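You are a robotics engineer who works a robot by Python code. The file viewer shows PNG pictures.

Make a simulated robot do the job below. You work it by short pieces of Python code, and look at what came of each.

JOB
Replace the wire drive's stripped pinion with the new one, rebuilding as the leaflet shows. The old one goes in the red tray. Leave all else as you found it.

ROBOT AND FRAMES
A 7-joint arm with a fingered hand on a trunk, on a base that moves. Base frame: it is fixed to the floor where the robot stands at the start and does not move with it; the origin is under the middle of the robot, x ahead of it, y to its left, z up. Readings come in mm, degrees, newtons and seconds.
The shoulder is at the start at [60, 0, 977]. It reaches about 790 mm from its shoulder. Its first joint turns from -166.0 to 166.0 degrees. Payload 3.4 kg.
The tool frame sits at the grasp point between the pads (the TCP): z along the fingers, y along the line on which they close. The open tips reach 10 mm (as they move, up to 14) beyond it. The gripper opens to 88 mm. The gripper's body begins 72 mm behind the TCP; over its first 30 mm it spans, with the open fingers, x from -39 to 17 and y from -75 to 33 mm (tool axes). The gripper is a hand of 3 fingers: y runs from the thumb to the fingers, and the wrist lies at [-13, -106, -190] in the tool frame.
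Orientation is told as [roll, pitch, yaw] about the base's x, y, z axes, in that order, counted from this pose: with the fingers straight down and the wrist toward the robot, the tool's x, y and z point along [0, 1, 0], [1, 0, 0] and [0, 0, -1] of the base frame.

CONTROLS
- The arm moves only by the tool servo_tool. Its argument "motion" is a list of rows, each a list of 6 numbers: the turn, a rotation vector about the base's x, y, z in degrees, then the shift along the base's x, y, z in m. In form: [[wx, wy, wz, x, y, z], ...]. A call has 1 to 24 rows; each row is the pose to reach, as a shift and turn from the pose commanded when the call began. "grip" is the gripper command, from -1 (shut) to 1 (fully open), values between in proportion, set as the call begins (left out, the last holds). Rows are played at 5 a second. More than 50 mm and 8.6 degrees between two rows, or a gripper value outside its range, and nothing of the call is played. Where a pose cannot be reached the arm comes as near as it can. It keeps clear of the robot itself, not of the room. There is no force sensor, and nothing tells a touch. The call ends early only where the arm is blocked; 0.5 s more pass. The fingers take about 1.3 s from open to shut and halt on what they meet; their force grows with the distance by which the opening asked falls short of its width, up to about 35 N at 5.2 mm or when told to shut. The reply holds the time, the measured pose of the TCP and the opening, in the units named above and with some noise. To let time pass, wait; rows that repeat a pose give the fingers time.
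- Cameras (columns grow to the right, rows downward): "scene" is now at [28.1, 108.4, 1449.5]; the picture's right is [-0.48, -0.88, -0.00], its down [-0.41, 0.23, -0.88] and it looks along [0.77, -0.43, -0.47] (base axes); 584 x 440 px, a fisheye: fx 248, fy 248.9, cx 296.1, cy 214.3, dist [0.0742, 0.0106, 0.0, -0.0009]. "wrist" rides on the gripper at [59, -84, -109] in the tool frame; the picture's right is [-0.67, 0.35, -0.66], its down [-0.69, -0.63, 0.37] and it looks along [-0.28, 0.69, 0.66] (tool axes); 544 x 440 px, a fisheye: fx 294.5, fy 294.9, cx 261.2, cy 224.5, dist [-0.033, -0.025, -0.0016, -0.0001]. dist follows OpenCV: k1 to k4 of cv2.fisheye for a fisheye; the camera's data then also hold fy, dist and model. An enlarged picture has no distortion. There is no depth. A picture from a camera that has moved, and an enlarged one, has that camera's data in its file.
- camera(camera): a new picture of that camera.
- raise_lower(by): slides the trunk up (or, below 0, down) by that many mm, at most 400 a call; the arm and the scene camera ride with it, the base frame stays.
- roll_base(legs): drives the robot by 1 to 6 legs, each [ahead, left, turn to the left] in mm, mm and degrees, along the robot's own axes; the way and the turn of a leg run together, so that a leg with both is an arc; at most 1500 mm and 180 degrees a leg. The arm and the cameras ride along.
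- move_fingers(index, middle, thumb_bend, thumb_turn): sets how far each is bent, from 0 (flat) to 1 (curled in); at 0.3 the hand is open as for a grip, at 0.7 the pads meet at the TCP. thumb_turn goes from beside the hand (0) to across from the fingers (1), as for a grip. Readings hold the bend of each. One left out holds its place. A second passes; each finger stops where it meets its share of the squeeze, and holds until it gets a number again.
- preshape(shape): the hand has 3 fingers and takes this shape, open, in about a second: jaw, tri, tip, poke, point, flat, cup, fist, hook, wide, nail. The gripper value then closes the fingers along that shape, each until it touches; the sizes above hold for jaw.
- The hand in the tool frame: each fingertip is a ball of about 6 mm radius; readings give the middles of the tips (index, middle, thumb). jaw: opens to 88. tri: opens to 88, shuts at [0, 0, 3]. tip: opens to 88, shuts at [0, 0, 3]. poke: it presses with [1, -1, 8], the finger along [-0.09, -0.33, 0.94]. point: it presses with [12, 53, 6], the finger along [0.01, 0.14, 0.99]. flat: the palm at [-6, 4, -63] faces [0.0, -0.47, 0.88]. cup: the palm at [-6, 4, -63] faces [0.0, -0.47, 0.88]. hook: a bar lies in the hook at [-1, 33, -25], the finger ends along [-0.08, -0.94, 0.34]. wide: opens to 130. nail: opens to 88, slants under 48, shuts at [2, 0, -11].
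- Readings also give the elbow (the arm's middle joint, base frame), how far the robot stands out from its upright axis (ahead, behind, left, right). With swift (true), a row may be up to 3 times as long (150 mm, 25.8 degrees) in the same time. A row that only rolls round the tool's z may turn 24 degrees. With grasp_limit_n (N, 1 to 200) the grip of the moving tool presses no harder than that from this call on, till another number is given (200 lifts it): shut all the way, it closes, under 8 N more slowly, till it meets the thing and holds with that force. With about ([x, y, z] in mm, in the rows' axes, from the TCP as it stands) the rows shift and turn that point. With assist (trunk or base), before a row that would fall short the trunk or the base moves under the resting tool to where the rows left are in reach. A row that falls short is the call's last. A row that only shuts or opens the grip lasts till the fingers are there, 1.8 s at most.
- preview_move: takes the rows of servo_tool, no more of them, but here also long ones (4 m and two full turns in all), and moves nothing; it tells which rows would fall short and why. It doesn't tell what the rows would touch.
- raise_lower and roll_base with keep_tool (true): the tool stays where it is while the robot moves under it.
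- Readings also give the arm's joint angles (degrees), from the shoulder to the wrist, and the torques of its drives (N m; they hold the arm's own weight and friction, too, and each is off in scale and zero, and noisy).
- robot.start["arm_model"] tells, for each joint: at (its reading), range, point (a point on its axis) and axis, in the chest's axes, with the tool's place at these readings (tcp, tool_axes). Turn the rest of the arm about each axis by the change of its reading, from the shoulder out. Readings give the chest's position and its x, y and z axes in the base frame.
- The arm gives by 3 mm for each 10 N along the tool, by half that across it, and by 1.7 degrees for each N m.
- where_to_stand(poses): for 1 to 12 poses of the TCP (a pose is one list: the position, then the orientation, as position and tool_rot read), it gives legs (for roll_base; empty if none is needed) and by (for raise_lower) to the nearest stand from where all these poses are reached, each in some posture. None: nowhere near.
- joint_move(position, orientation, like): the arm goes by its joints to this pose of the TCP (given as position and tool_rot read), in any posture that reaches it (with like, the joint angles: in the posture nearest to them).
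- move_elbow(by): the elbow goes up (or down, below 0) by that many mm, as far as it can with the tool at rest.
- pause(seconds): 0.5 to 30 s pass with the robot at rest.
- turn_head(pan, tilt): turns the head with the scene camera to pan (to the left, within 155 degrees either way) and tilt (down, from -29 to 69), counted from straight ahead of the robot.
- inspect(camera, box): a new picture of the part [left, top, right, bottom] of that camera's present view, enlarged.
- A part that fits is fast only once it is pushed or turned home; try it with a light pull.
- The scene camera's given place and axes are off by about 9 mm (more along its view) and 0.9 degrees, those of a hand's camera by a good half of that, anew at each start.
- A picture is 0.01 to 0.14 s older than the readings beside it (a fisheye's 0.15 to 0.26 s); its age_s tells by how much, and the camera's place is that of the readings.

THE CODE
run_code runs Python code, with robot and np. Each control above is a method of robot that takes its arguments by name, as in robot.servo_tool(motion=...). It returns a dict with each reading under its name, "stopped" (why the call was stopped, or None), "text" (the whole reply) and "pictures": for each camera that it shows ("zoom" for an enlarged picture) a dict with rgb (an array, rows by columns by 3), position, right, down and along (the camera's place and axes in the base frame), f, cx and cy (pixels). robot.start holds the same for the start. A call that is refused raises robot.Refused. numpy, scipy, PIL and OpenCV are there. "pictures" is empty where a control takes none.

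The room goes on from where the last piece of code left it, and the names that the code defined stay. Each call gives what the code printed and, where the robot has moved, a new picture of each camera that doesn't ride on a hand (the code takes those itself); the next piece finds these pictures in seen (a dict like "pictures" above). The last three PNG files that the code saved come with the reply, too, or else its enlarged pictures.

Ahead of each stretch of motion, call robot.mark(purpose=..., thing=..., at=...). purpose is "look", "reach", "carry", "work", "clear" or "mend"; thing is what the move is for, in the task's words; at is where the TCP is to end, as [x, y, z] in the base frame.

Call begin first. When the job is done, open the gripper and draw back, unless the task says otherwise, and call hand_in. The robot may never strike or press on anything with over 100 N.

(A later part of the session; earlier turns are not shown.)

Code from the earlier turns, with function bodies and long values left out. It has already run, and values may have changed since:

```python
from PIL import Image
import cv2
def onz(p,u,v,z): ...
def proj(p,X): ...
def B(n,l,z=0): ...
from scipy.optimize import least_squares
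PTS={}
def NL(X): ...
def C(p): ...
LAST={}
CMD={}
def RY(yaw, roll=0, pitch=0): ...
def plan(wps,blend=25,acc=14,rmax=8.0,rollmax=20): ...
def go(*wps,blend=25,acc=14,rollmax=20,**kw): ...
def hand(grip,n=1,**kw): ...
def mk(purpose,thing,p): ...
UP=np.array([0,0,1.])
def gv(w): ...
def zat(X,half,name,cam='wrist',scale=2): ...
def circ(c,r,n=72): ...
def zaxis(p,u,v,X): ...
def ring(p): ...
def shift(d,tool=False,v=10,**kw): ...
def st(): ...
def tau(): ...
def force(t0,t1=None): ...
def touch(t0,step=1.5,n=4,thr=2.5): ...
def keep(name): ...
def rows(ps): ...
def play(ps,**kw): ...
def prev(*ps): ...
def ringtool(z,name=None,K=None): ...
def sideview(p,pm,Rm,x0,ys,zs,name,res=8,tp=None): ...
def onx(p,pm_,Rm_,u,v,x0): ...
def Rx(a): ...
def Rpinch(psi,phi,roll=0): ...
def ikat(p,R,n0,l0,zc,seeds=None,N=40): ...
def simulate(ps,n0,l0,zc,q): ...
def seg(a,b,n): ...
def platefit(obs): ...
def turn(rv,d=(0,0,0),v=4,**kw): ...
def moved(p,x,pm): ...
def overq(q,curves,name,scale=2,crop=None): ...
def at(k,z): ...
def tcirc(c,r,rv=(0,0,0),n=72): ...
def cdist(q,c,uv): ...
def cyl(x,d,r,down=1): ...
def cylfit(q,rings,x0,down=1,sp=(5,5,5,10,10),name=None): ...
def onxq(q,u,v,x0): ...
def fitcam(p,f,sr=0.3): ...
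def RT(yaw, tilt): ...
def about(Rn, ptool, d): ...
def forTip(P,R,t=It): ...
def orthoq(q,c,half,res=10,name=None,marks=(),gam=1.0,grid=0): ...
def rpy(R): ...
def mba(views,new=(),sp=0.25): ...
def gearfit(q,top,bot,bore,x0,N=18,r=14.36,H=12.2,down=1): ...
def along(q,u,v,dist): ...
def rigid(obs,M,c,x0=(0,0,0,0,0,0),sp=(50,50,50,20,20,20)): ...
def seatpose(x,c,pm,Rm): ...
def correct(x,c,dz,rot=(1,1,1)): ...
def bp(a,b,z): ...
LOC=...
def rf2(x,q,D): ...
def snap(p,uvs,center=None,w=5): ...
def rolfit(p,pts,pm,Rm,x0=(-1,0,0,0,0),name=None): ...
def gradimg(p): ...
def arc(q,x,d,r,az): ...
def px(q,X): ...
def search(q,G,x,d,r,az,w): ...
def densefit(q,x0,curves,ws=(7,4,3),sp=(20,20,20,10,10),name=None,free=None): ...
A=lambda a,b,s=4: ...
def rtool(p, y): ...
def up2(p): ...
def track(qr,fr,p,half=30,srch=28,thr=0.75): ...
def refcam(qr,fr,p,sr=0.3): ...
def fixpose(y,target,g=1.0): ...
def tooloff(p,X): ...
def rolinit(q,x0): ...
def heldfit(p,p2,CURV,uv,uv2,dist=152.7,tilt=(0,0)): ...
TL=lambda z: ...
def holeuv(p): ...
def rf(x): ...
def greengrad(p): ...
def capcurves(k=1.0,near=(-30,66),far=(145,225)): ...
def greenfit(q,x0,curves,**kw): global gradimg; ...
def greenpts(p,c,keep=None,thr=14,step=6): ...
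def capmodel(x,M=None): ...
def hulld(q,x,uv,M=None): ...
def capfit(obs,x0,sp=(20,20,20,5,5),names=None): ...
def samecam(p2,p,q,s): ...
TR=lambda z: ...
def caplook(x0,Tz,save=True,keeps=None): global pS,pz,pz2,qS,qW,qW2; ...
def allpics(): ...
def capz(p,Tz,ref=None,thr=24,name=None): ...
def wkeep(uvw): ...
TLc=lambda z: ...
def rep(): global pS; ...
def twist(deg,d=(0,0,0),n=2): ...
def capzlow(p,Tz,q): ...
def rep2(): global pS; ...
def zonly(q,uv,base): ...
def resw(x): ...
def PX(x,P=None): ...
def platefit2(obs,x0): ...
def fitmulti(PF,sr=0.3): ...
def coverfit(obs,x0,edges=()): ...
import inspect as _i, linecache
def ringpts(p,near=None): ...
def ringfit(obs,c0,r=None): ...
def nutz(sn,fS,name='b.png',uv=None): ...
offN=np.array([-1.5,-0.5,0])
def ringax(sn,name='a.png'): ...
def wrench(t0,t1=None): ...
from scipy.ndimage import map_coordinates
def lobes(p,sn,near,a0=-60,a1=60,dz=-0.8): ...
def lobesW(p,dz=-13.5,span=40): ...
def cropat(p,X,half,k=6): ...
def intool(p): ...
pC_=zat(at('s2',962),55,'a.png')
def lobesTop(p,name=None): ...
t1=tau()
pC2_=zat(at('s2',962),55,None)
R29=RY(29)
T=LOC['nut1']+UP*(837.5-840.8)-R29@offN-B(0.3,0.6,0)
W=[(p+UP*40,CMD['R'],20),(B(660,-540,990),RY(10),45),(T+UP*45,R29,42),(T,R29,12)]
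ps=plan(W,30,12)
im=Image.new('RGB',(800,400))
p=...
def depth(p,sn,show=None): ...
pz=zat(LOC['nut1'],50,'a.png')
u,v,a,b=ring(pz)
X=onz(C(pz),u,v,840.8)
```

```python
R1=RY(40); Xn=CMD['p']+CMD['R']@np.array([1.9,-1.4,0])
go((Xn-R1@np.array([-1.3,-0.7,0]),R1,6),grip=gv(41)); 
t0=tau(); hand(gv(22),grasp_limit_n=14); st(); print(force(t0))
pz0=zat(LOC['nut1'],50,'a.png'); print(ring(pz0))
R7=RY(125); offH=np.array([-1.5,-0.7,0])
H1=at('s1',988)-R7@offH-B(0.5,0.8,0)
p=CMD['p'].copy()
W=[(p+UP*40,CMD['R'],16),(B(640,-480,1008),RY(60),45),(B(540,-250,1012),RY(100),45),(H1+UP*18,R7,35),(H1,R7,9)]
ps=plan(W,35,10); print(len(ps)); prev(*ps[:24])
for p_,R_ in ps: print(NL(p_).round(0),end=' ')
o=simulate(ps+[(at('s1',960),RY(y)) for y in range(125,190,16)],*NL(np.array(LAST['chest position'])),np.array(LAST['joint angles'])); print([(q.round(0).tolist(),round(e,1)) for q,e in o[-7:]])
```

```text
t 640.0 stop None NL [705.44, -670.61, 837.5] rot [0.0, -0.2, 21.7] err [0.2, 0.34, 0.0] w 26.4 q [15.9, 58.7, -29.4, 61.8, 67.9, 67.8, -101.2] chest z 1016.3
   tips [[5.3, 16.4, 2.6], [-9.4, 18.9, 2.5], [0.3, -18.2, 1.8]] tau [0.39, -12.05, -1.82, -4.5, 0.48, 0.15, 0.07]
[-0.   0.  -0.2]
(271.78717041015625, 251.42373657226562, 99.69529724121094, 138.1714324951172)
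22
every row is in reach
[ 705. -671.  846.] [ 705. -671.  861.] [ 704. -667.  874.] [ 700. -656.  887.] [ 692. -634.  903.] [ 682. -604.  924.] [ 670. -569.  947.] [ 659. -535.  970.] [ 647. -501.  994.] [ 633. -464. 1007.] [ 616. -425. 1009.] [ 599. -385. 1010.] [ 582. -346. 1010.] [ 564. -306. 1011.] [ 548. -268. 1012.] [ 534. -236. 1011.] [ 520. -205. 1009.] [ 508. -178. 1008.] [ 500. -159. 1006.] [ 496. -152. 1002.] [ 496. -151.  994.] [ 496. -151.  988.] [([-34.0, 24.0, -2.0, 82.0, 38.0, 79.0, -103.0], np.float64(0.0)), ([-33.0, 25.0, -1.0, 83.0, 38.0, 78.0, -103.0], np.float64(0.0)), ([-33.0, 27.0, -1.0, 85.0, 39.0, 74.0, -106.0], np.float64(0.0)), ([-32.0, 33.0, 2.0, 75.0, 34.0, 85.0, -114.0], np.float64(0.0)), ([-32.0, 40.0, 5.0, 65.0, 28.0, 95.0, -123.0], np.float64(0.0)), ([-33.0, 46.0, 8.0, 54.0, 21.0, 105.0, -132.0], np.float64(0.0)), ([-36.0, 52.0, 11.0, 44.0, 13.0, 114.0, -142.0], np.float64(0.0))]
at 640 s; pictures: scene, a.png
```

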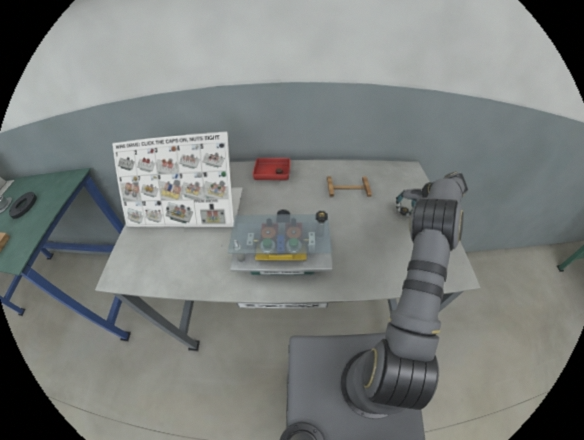

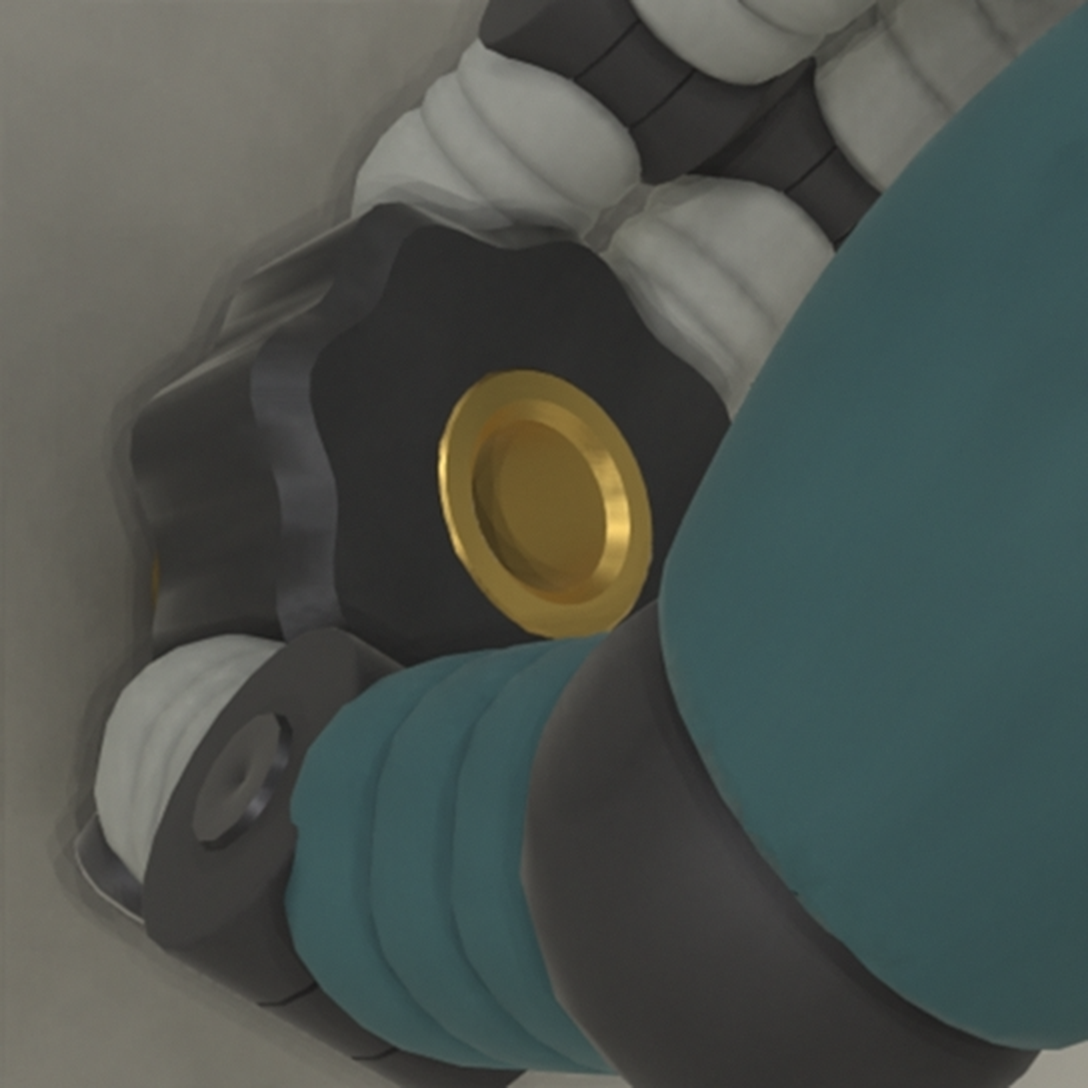

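```python
mk('carry','left nut',at('s1',962))
play(ps); st()
pz=zat(at('s1',975),70,'a.png'); pS=zat(at('s1',968),14,'b.png',cam='scene'); pw=zat(B(500,-160,950),150,'c.png')
```

```text
t 645.5 stop None NL [496.95, -149.1, 987.4] rot [0.1, -0.2, 106.7] err [0.98, 1.95, -0.6] w 24.7 q [-40.6, 25.9, -10.9, 81.9, 42.6, 80.0, -105.4] chest z 1017.9
   tips [[5.1, 15.8, 3.4], [-9.4, 18.9, 2.5], [0.3, -17.6, 2.7]] tau [0.94, -9.04, -0.42, -5.15, 0.46, 0.26, 0.04]
at 646 s; pictures: scene, a.png, b.png, c.png
```

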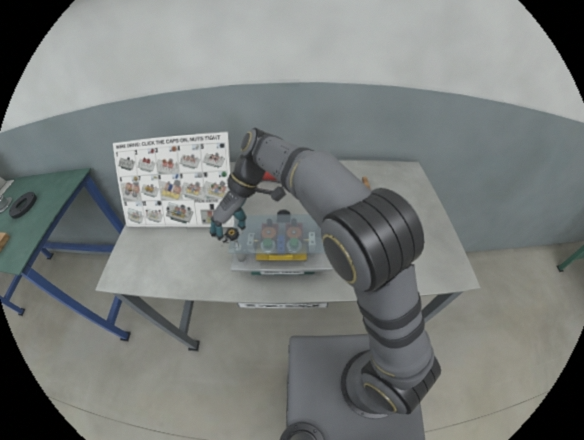

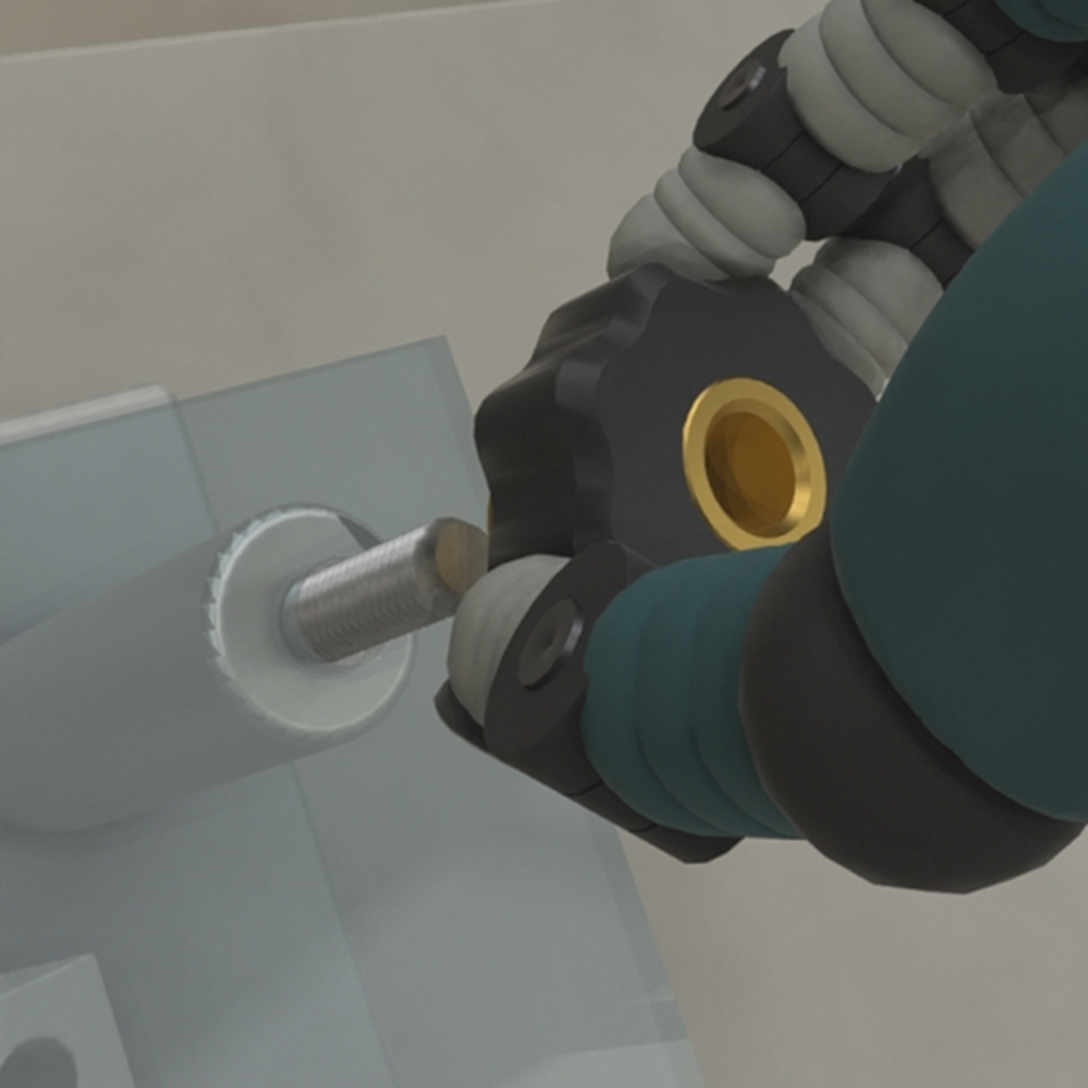

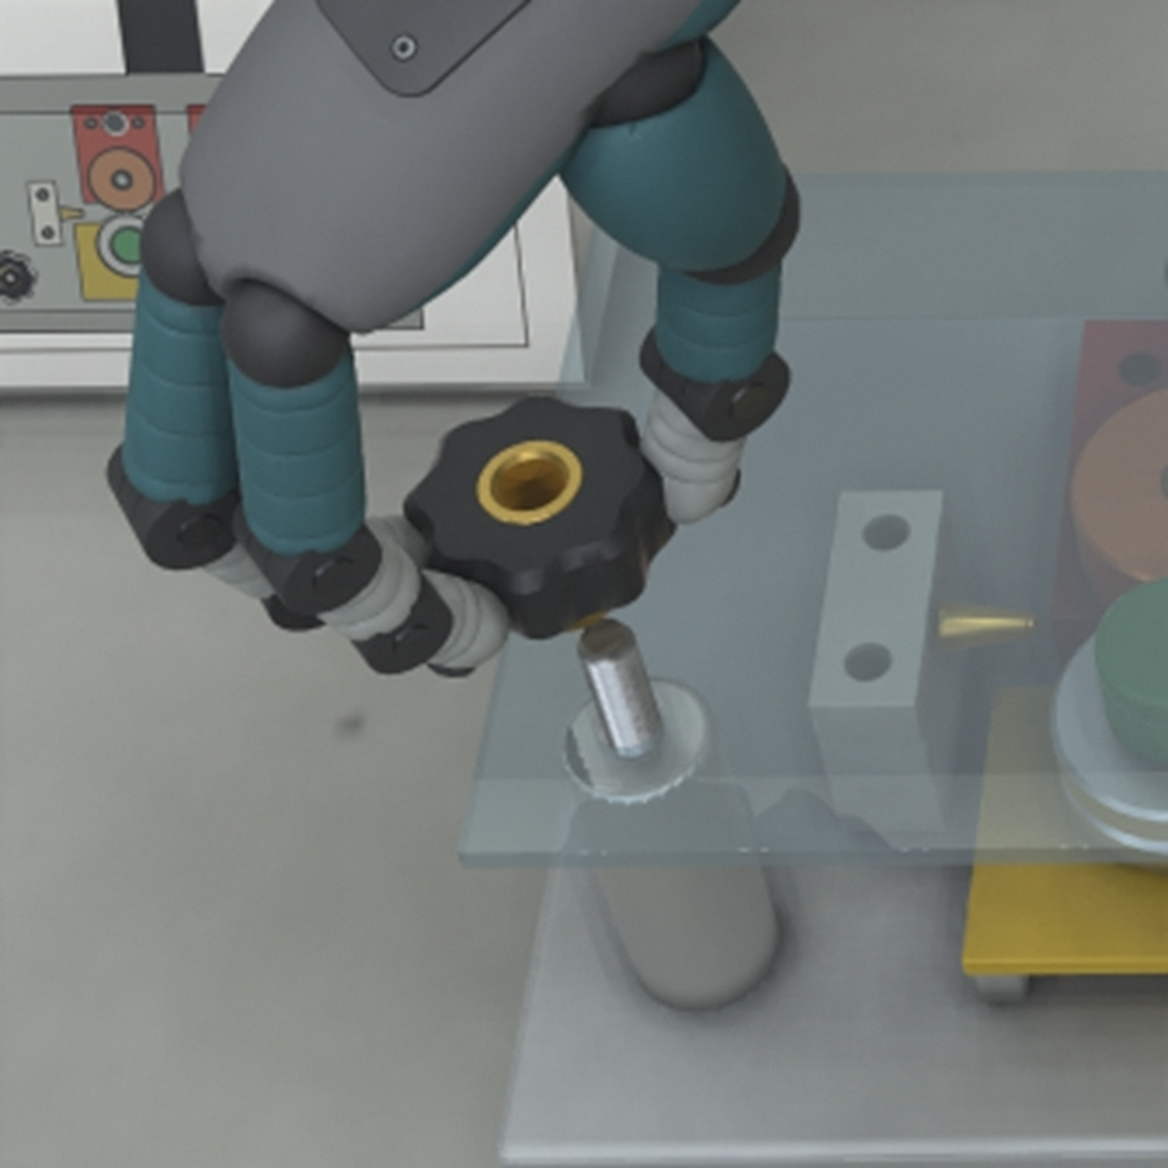

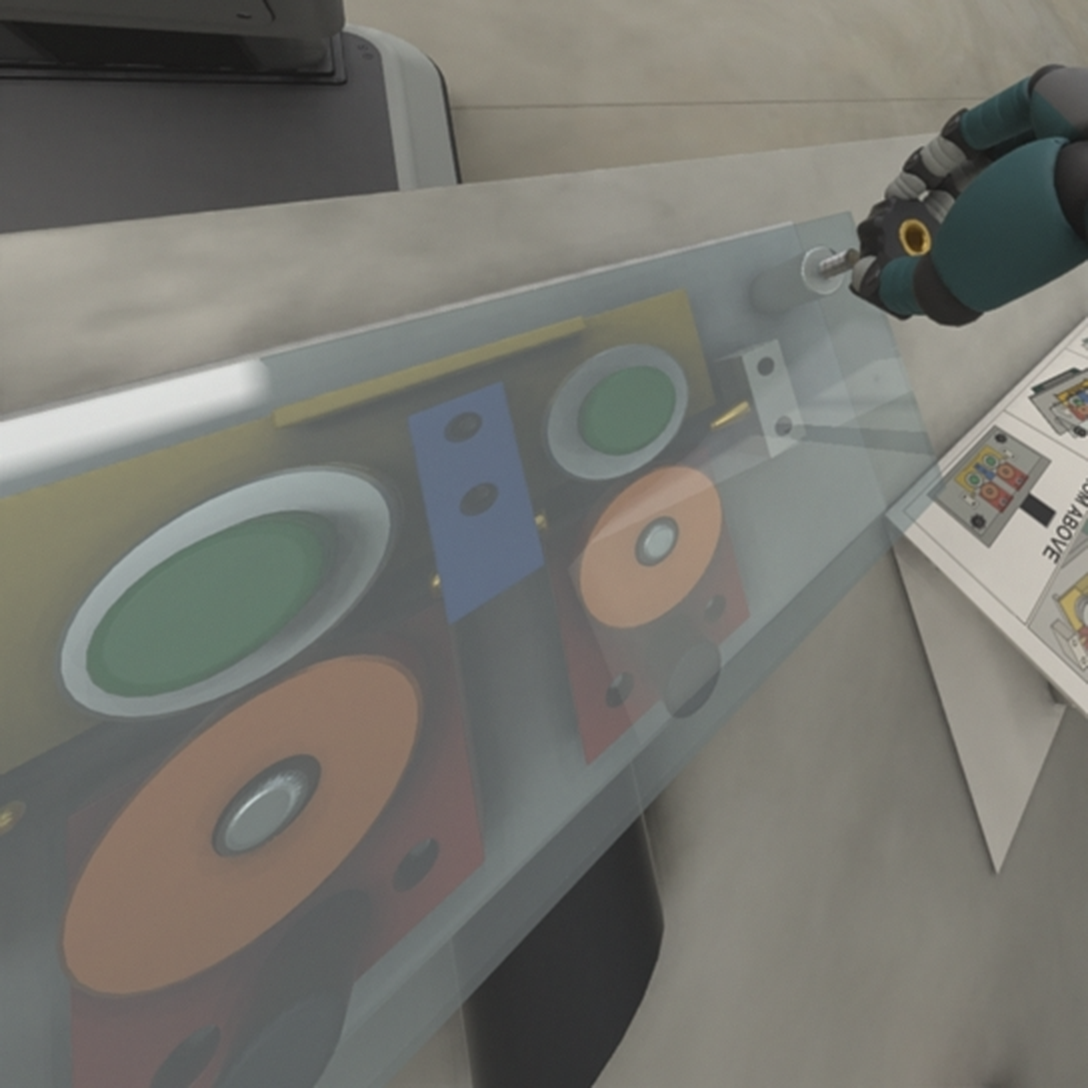

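```python
PTS['p1']=at('s1',934.7)
QW=fitmulti([(pz,{'s1':(463,559),'p1':(310,617)}),(pw,{'wL1':(765,366),'wL2':(783,426),'b1':(462,427),'b2':(478,499),'pL':(657,541)})])
QS=fitmulti([(pS,{'s1':(605,638),'wL1':(868,662),'wL2':(886,532)})])
rw=ringpts(pz,(377,232)); rw=rw[rw[:,1]<266]; rs=ringpts(pS,(265,241))
c,n=ringfit([(QW(pz),rw),(QS(pS),rs)],at('s1',992))
print('bottom off stud top',NL(c-n*22.5-PTS['s1']))
overq(QW(pz),[circ(at('s1',938.7),4),circ(at('s1',958.8),3),circ(at('s1',934.7),10.3),circ(c,6.8),circ(c-n*22.5,8.7)],'a.png',scale=4,crop=(300,600,1800,1600))
overq(QS(pS),[circ(at('s1',958.8),3),circ(at('s1',934.7),10.3),circ(c-n*22.5,8.7),circ(c,6.8)],'b.png',scale=4,crop=(750,700,1550,1700))
```

```text
cam [-0.64, 0.38, -0.61, 0.11, -0.69, -0.38] res [-1.5, -1.1, 1.9, 0.0, -0.2, -0.7, -0.9, -1.4, 1.7, -0.6, 1.5, 1.1, -3.3, 2.9]
cam [-0.04, 0.18, 0.02, -0.05, 0.01, -0.02] res [-0.1, 0.1, 0.0, -0.3, 0.1, 0.3]
ring [499.74, -146.3, 991.39] normal deg (n,l) [-1.42, -0.09] r 6.76 rms 1.84
bottom off stud top [ 2.2  3.7 10.1]
at 646 s; pictures: a.png, b.png
```

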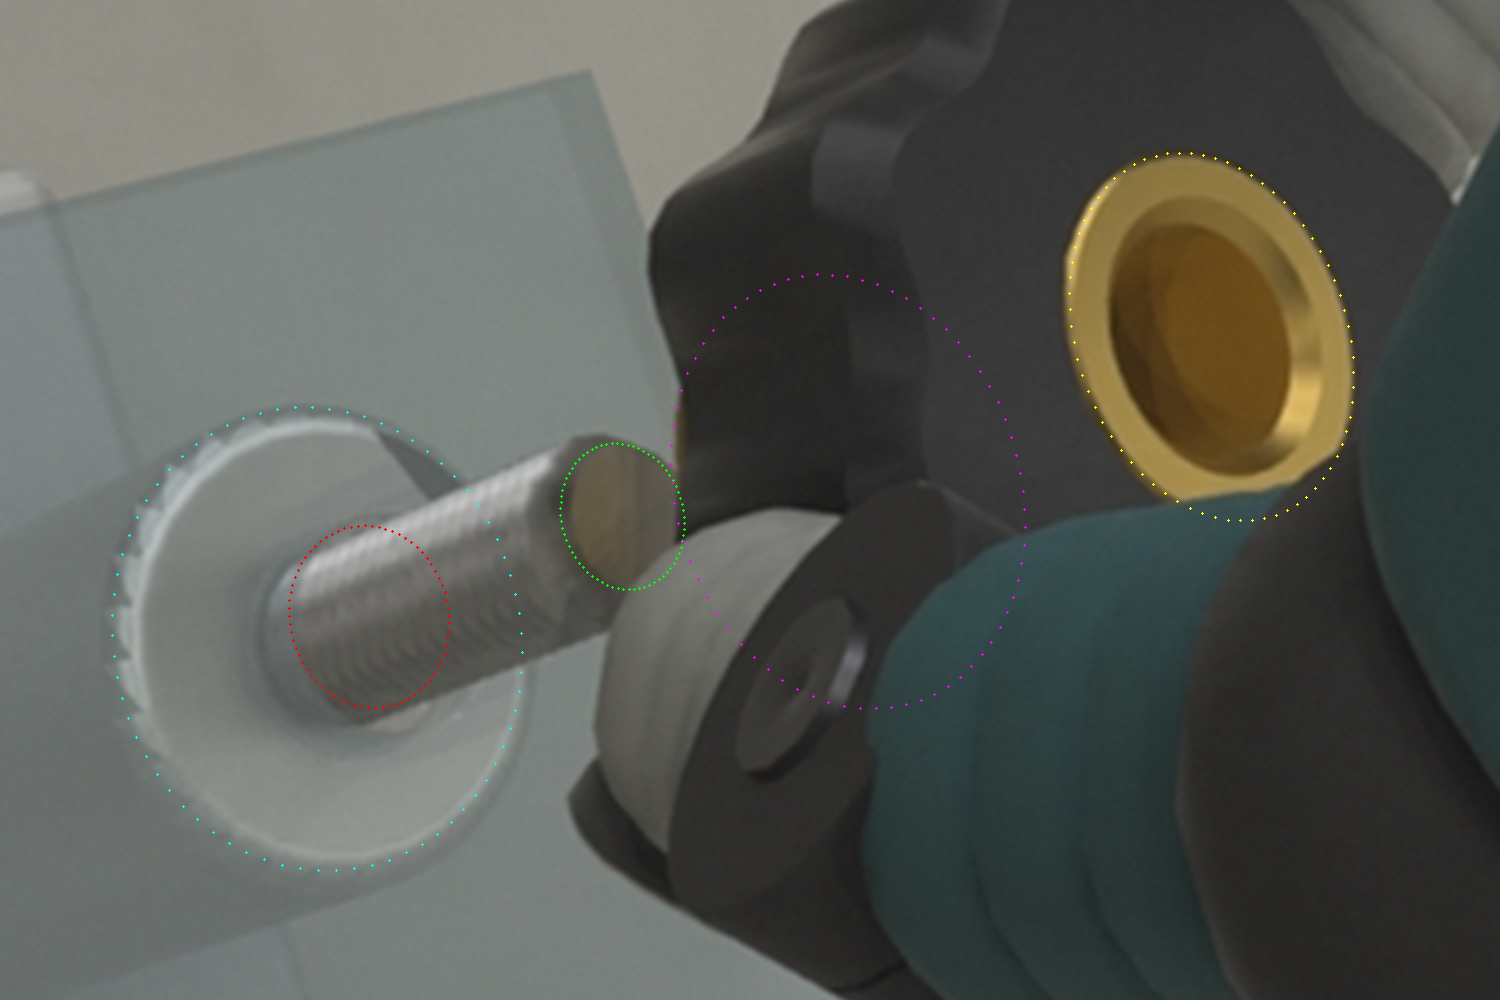

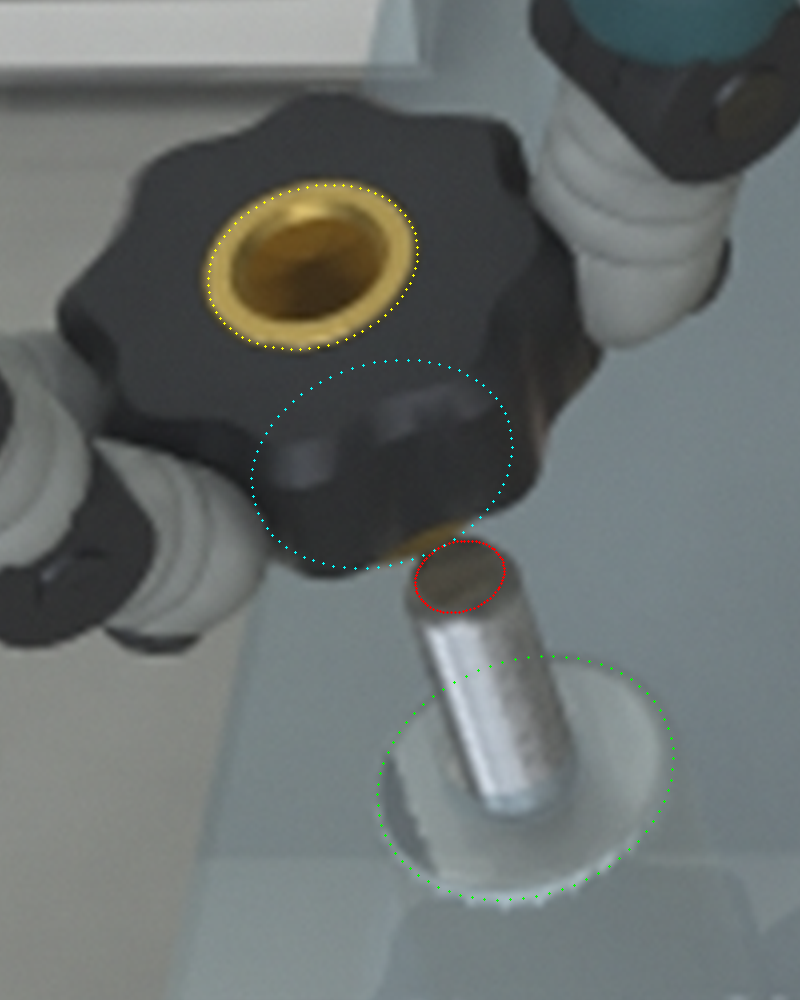

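```python
shift((-1.8,-3.5,-6.8),v=5,acc=4); st()
pz=zat(at('s1',970),70,'a.png'); pS=zat(at('s1',965),14,'b.png',cam='scene'); pw=zat(B(525,-195,930),110,'c.png')
```

```text
t 646.5 stop None NL [494.69, -154.38, 980.3] rot [0.1, -0.2, 106.7] err [0.52, 0.18, -0.9] w 24.7 q [-40.3, 25.4, -10.8, 83.9, 42.6, 79.0, -106.6] chest z 1017.9
   tips [[5.1, 15.8, 3.4], [-9.4, 18.9, 2.5], [0.3, -17.6, 2.7]] tau [0.54, -9.28, -0.16, -4.65, 0.5, 0.11, 0.04]
at 646 s; pictures: scene, a.png, b.png, c.png
```

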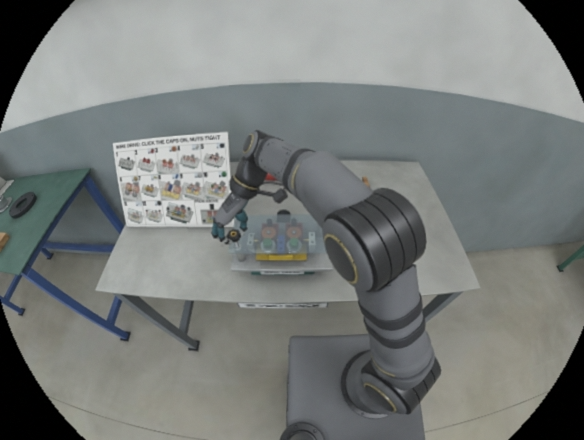

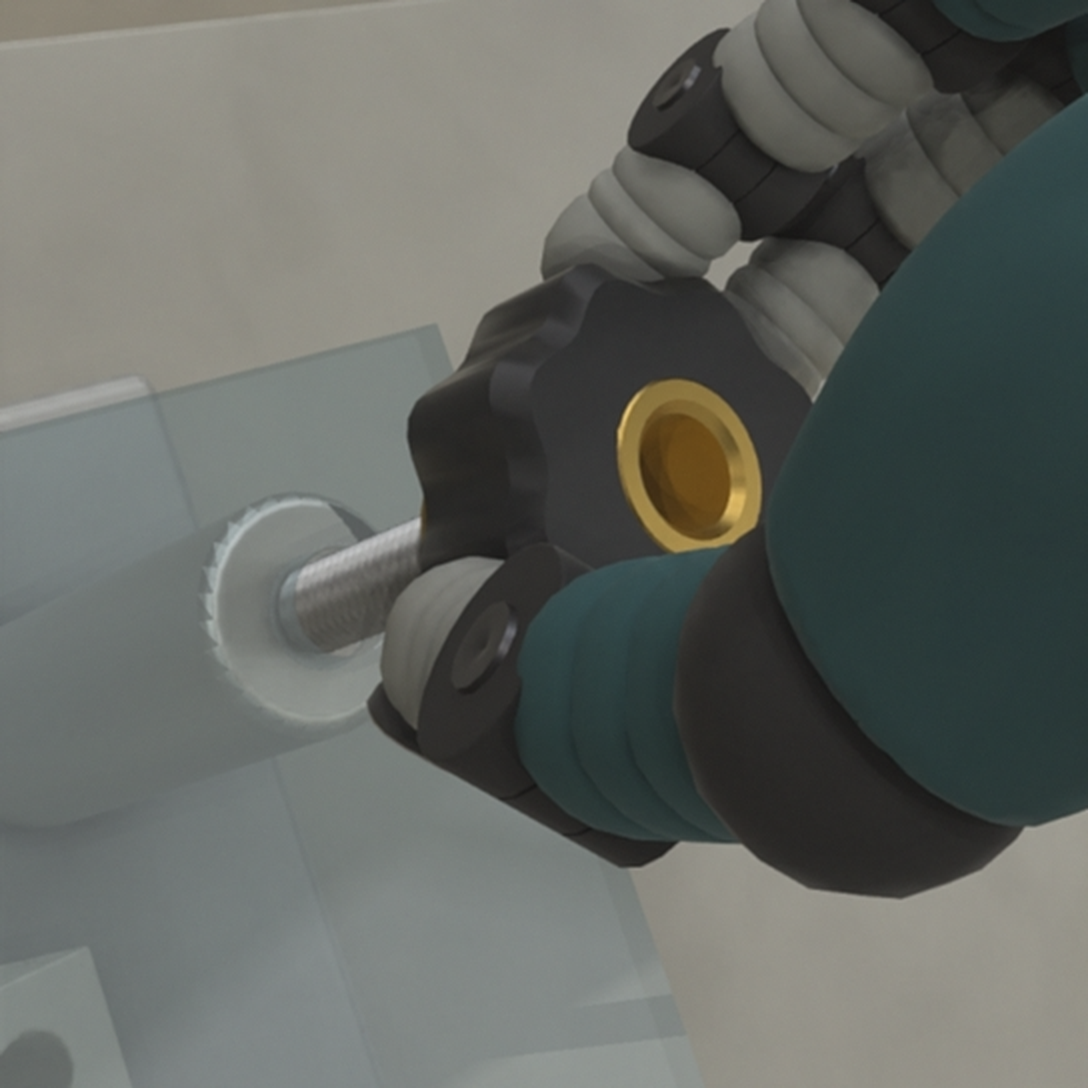

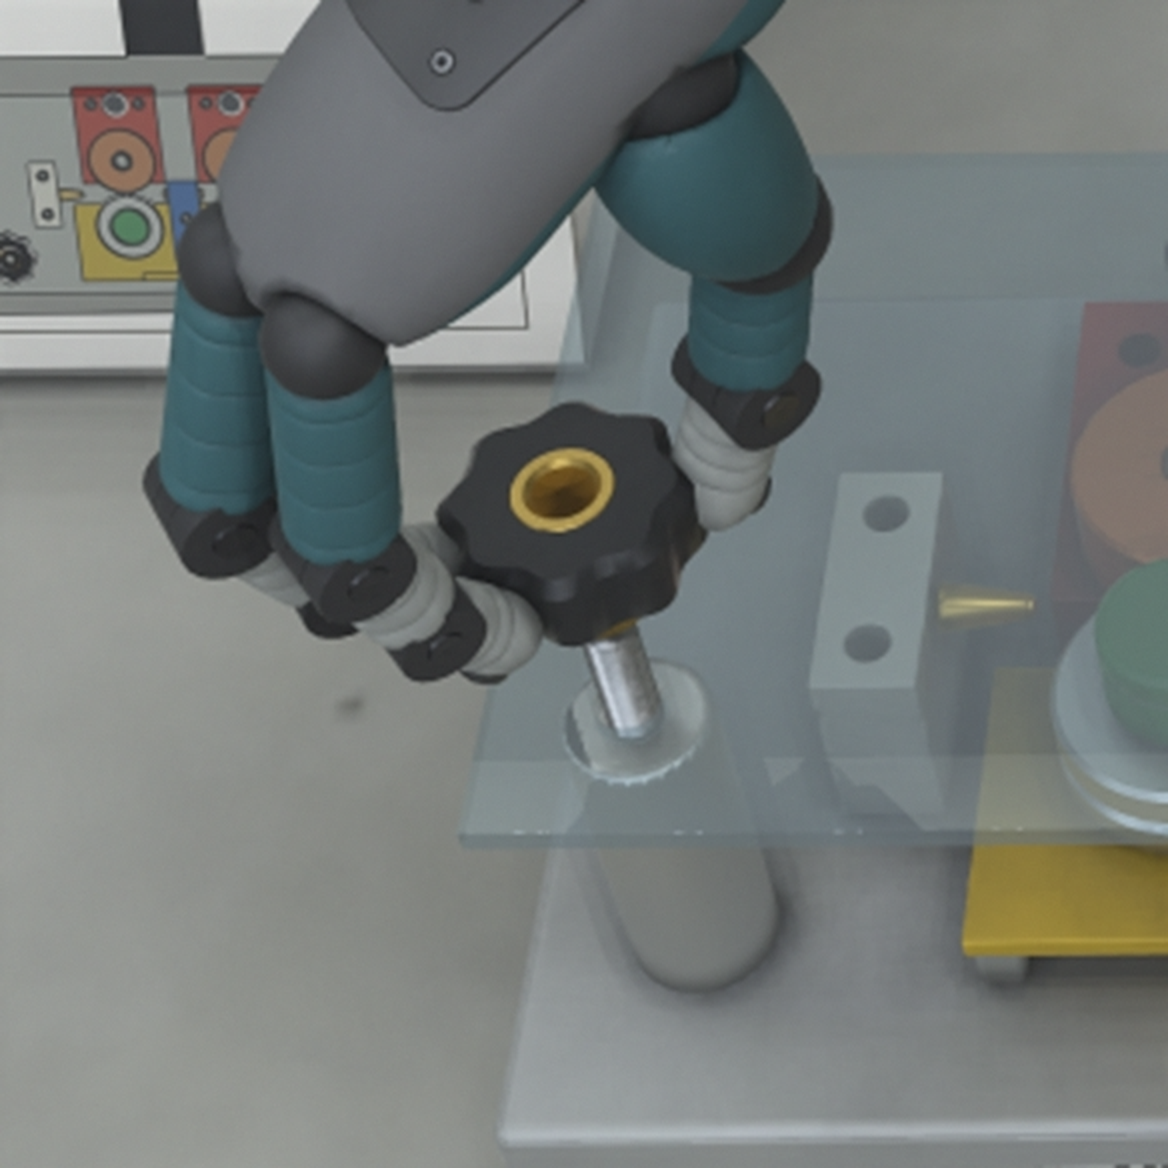

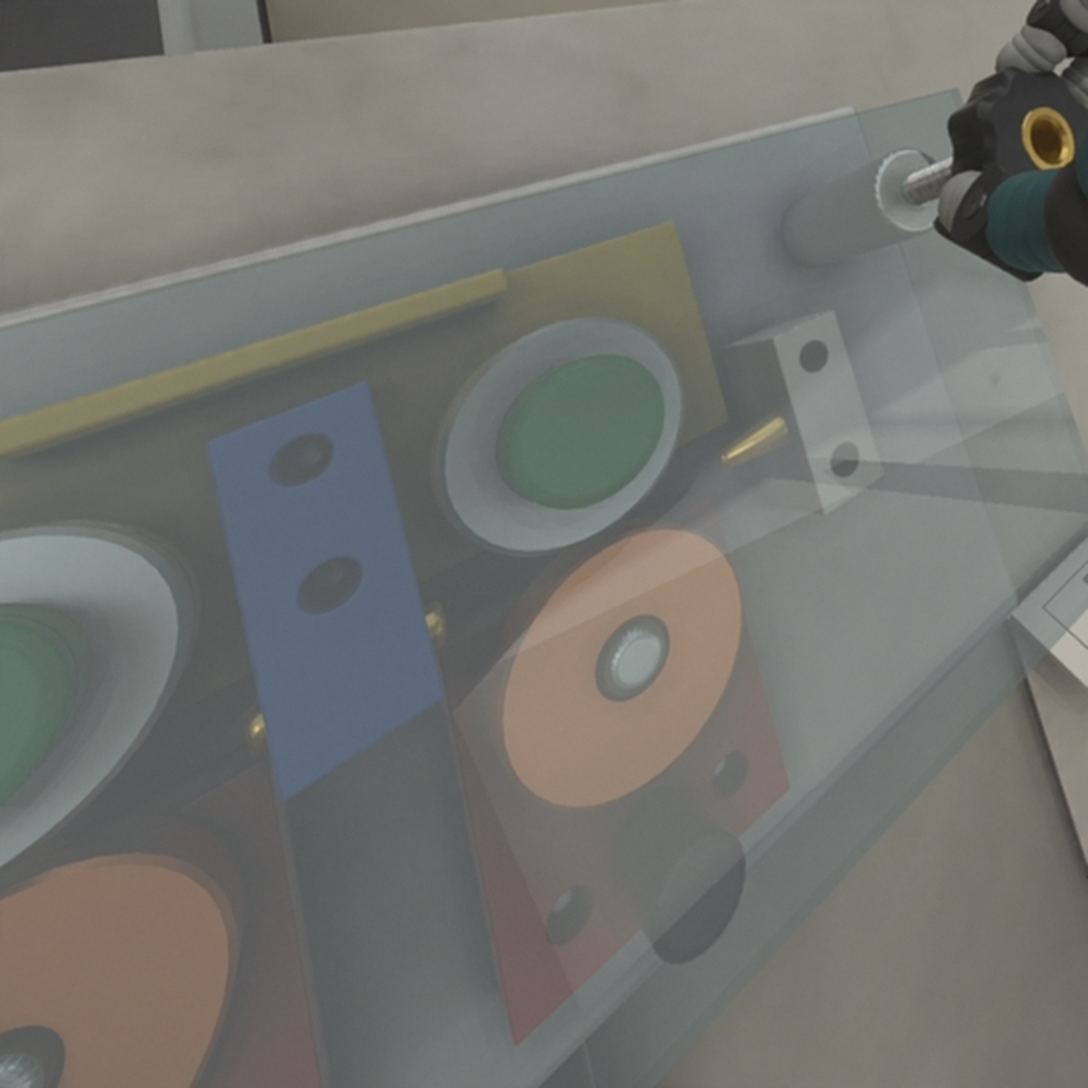

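```python
QW=fitmulti([(pz,{'p1':(310,608)}),(pw,{'wL1':(813,355),'wL2':(845,459),'b1':(301,459),'b2':(330,584),'pL':(637,657),'yFL':(673,222)})],sr=0.15)
QS=fitmulti([(pS,{'s1':(605,619),'wL1':(867,643),'wL2':(886,513)})])
rw=ringpts(pz,(345,234)); rw=rw[rw[:,1]<266]; rs=ringpts(pS,(281,245))
c,n=ringfit([(QW(pz),rw),(QS(pS),rs)],at('s1',985))
print('bottom off stud top',NL(c-n*22.5-PTS['s1']))
overq(QW(pz),[circ(at('s1',938.7),4),circ(at('s1',948),4),circ(at('s1',934.7),10.3),circ(c,6.8),circ(c-n*22.5,8.7)],'a.png',scale=4,crop=(300,600,1800,1600))
overq(QS(pS),[circ(at('s1',948),4),circ(at('s1',934.7),10.3),circ(c-n*22.5,8.7),circ(c,6.8)],'b.png',scale=4,crop=(750,700,1550,1700))
```

```text
cam [0.13, 2.02, -0.07, 0.22, 0.1, -0.43] res [-1.7, -1.8, 1.0, 0.3, 0.6, -1.2, 3.4, -0.3, 2.5, 1.2, -6.7, 4.9, 0.9, -4.4]
cam [-0.2, 0.13, 0.23, -0.08, 0.03, -0.01] res [-0.3, 0.1, 0.4, -0.3, -0.1, 0.3]
ring [499.45, -149.42, 986.15] normal deg (n,l) [-1.21, -0.48] r 6.76 rms 1.08
bottom off stud top [1.8 0.7 4.8]
at 646 s; pictures: a.png, b.png
```

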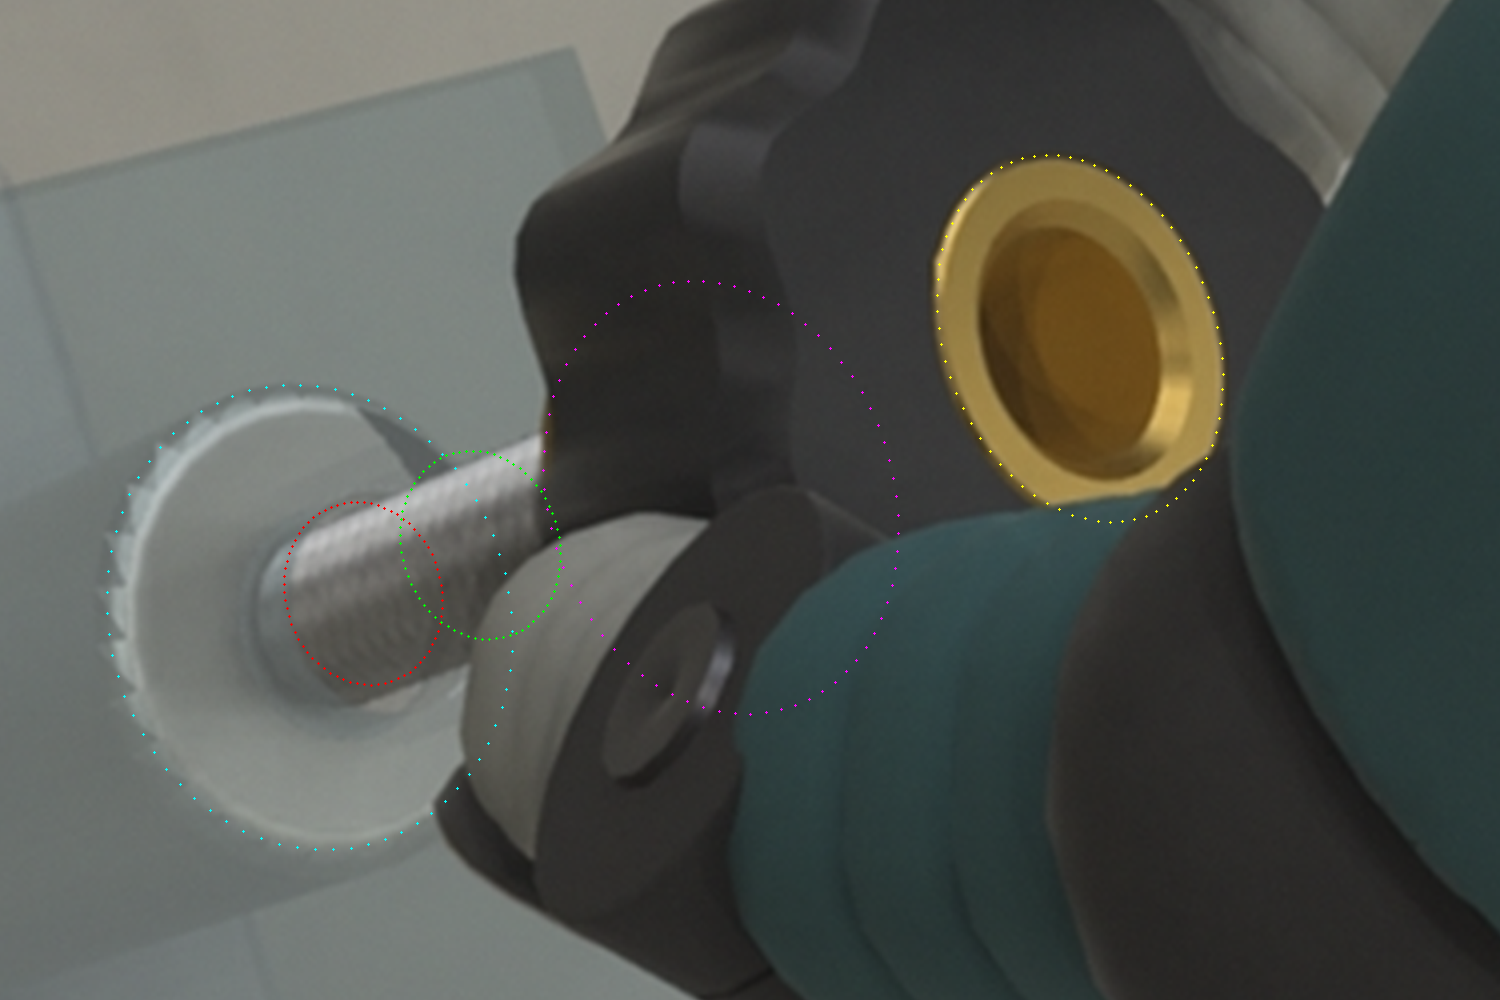

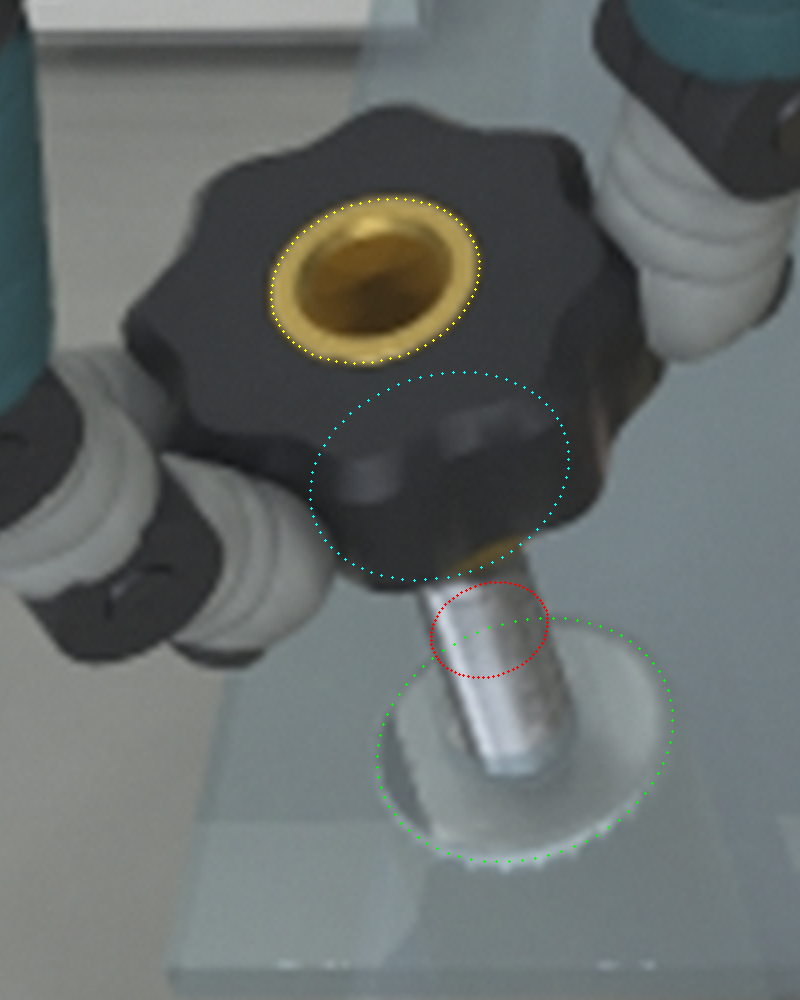

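```python
t0=tau(); p=CMD['p']+B(-1.15,-0.65,0)
go((p-UP*2,CMD['R'],3),(p-UP*9,CMD['R'],3),acc=3); F=force(t0); print(F); st()
if F[2]<3:
    shift((0,0,-11),v=4,acc=4); F=force(t0); print(F); st()
pz=zat(at('s1',960),70,'a.png'); pS=zat(at('s1',960),14,'b.png',cam='scene')
```

```text
[-0.   0.8  0. ]
t 647.7 stop None NL [495.96, -154.7, 972.8] rot [0.1, -0.2, 106.7] err [2.94, 0.51, 0.6] w 24.7 q [-40.2, 25.7, -10.6, 84.9, 42.8, 78.0, -107.5] chest z 1017.9
   tips [[5.1, 15.8, 3.4], [-9.4, 18.9, 2.5], [0.3, -17.6, 2.7]] tau [1.04, -8.45, -0.4, -4.92, 0.39, 0.23, 0.05]
[ 1.3  4.4 -0.9]
t 648.9 stop None NL [495.04, -153.84, 960.1] rot [0.1, -0.2, 106.8] err [2.02, 1.36, -1.1] w 25.0 q [-40.0, 26.3, -10.3, 86.3, 43.1, 76.5, -108.8] chest z 1017.9
   tips [[5.1, 15.8, 3.4], [-9.4, 18.9, 2.5], [-1.1, -18.3, 1.9]] tau [1.52, -9.4, -1.02, -3.98, -0.13, 0.75, 0.11]
at 649 s; pictures: scene, a.png, b.png
```

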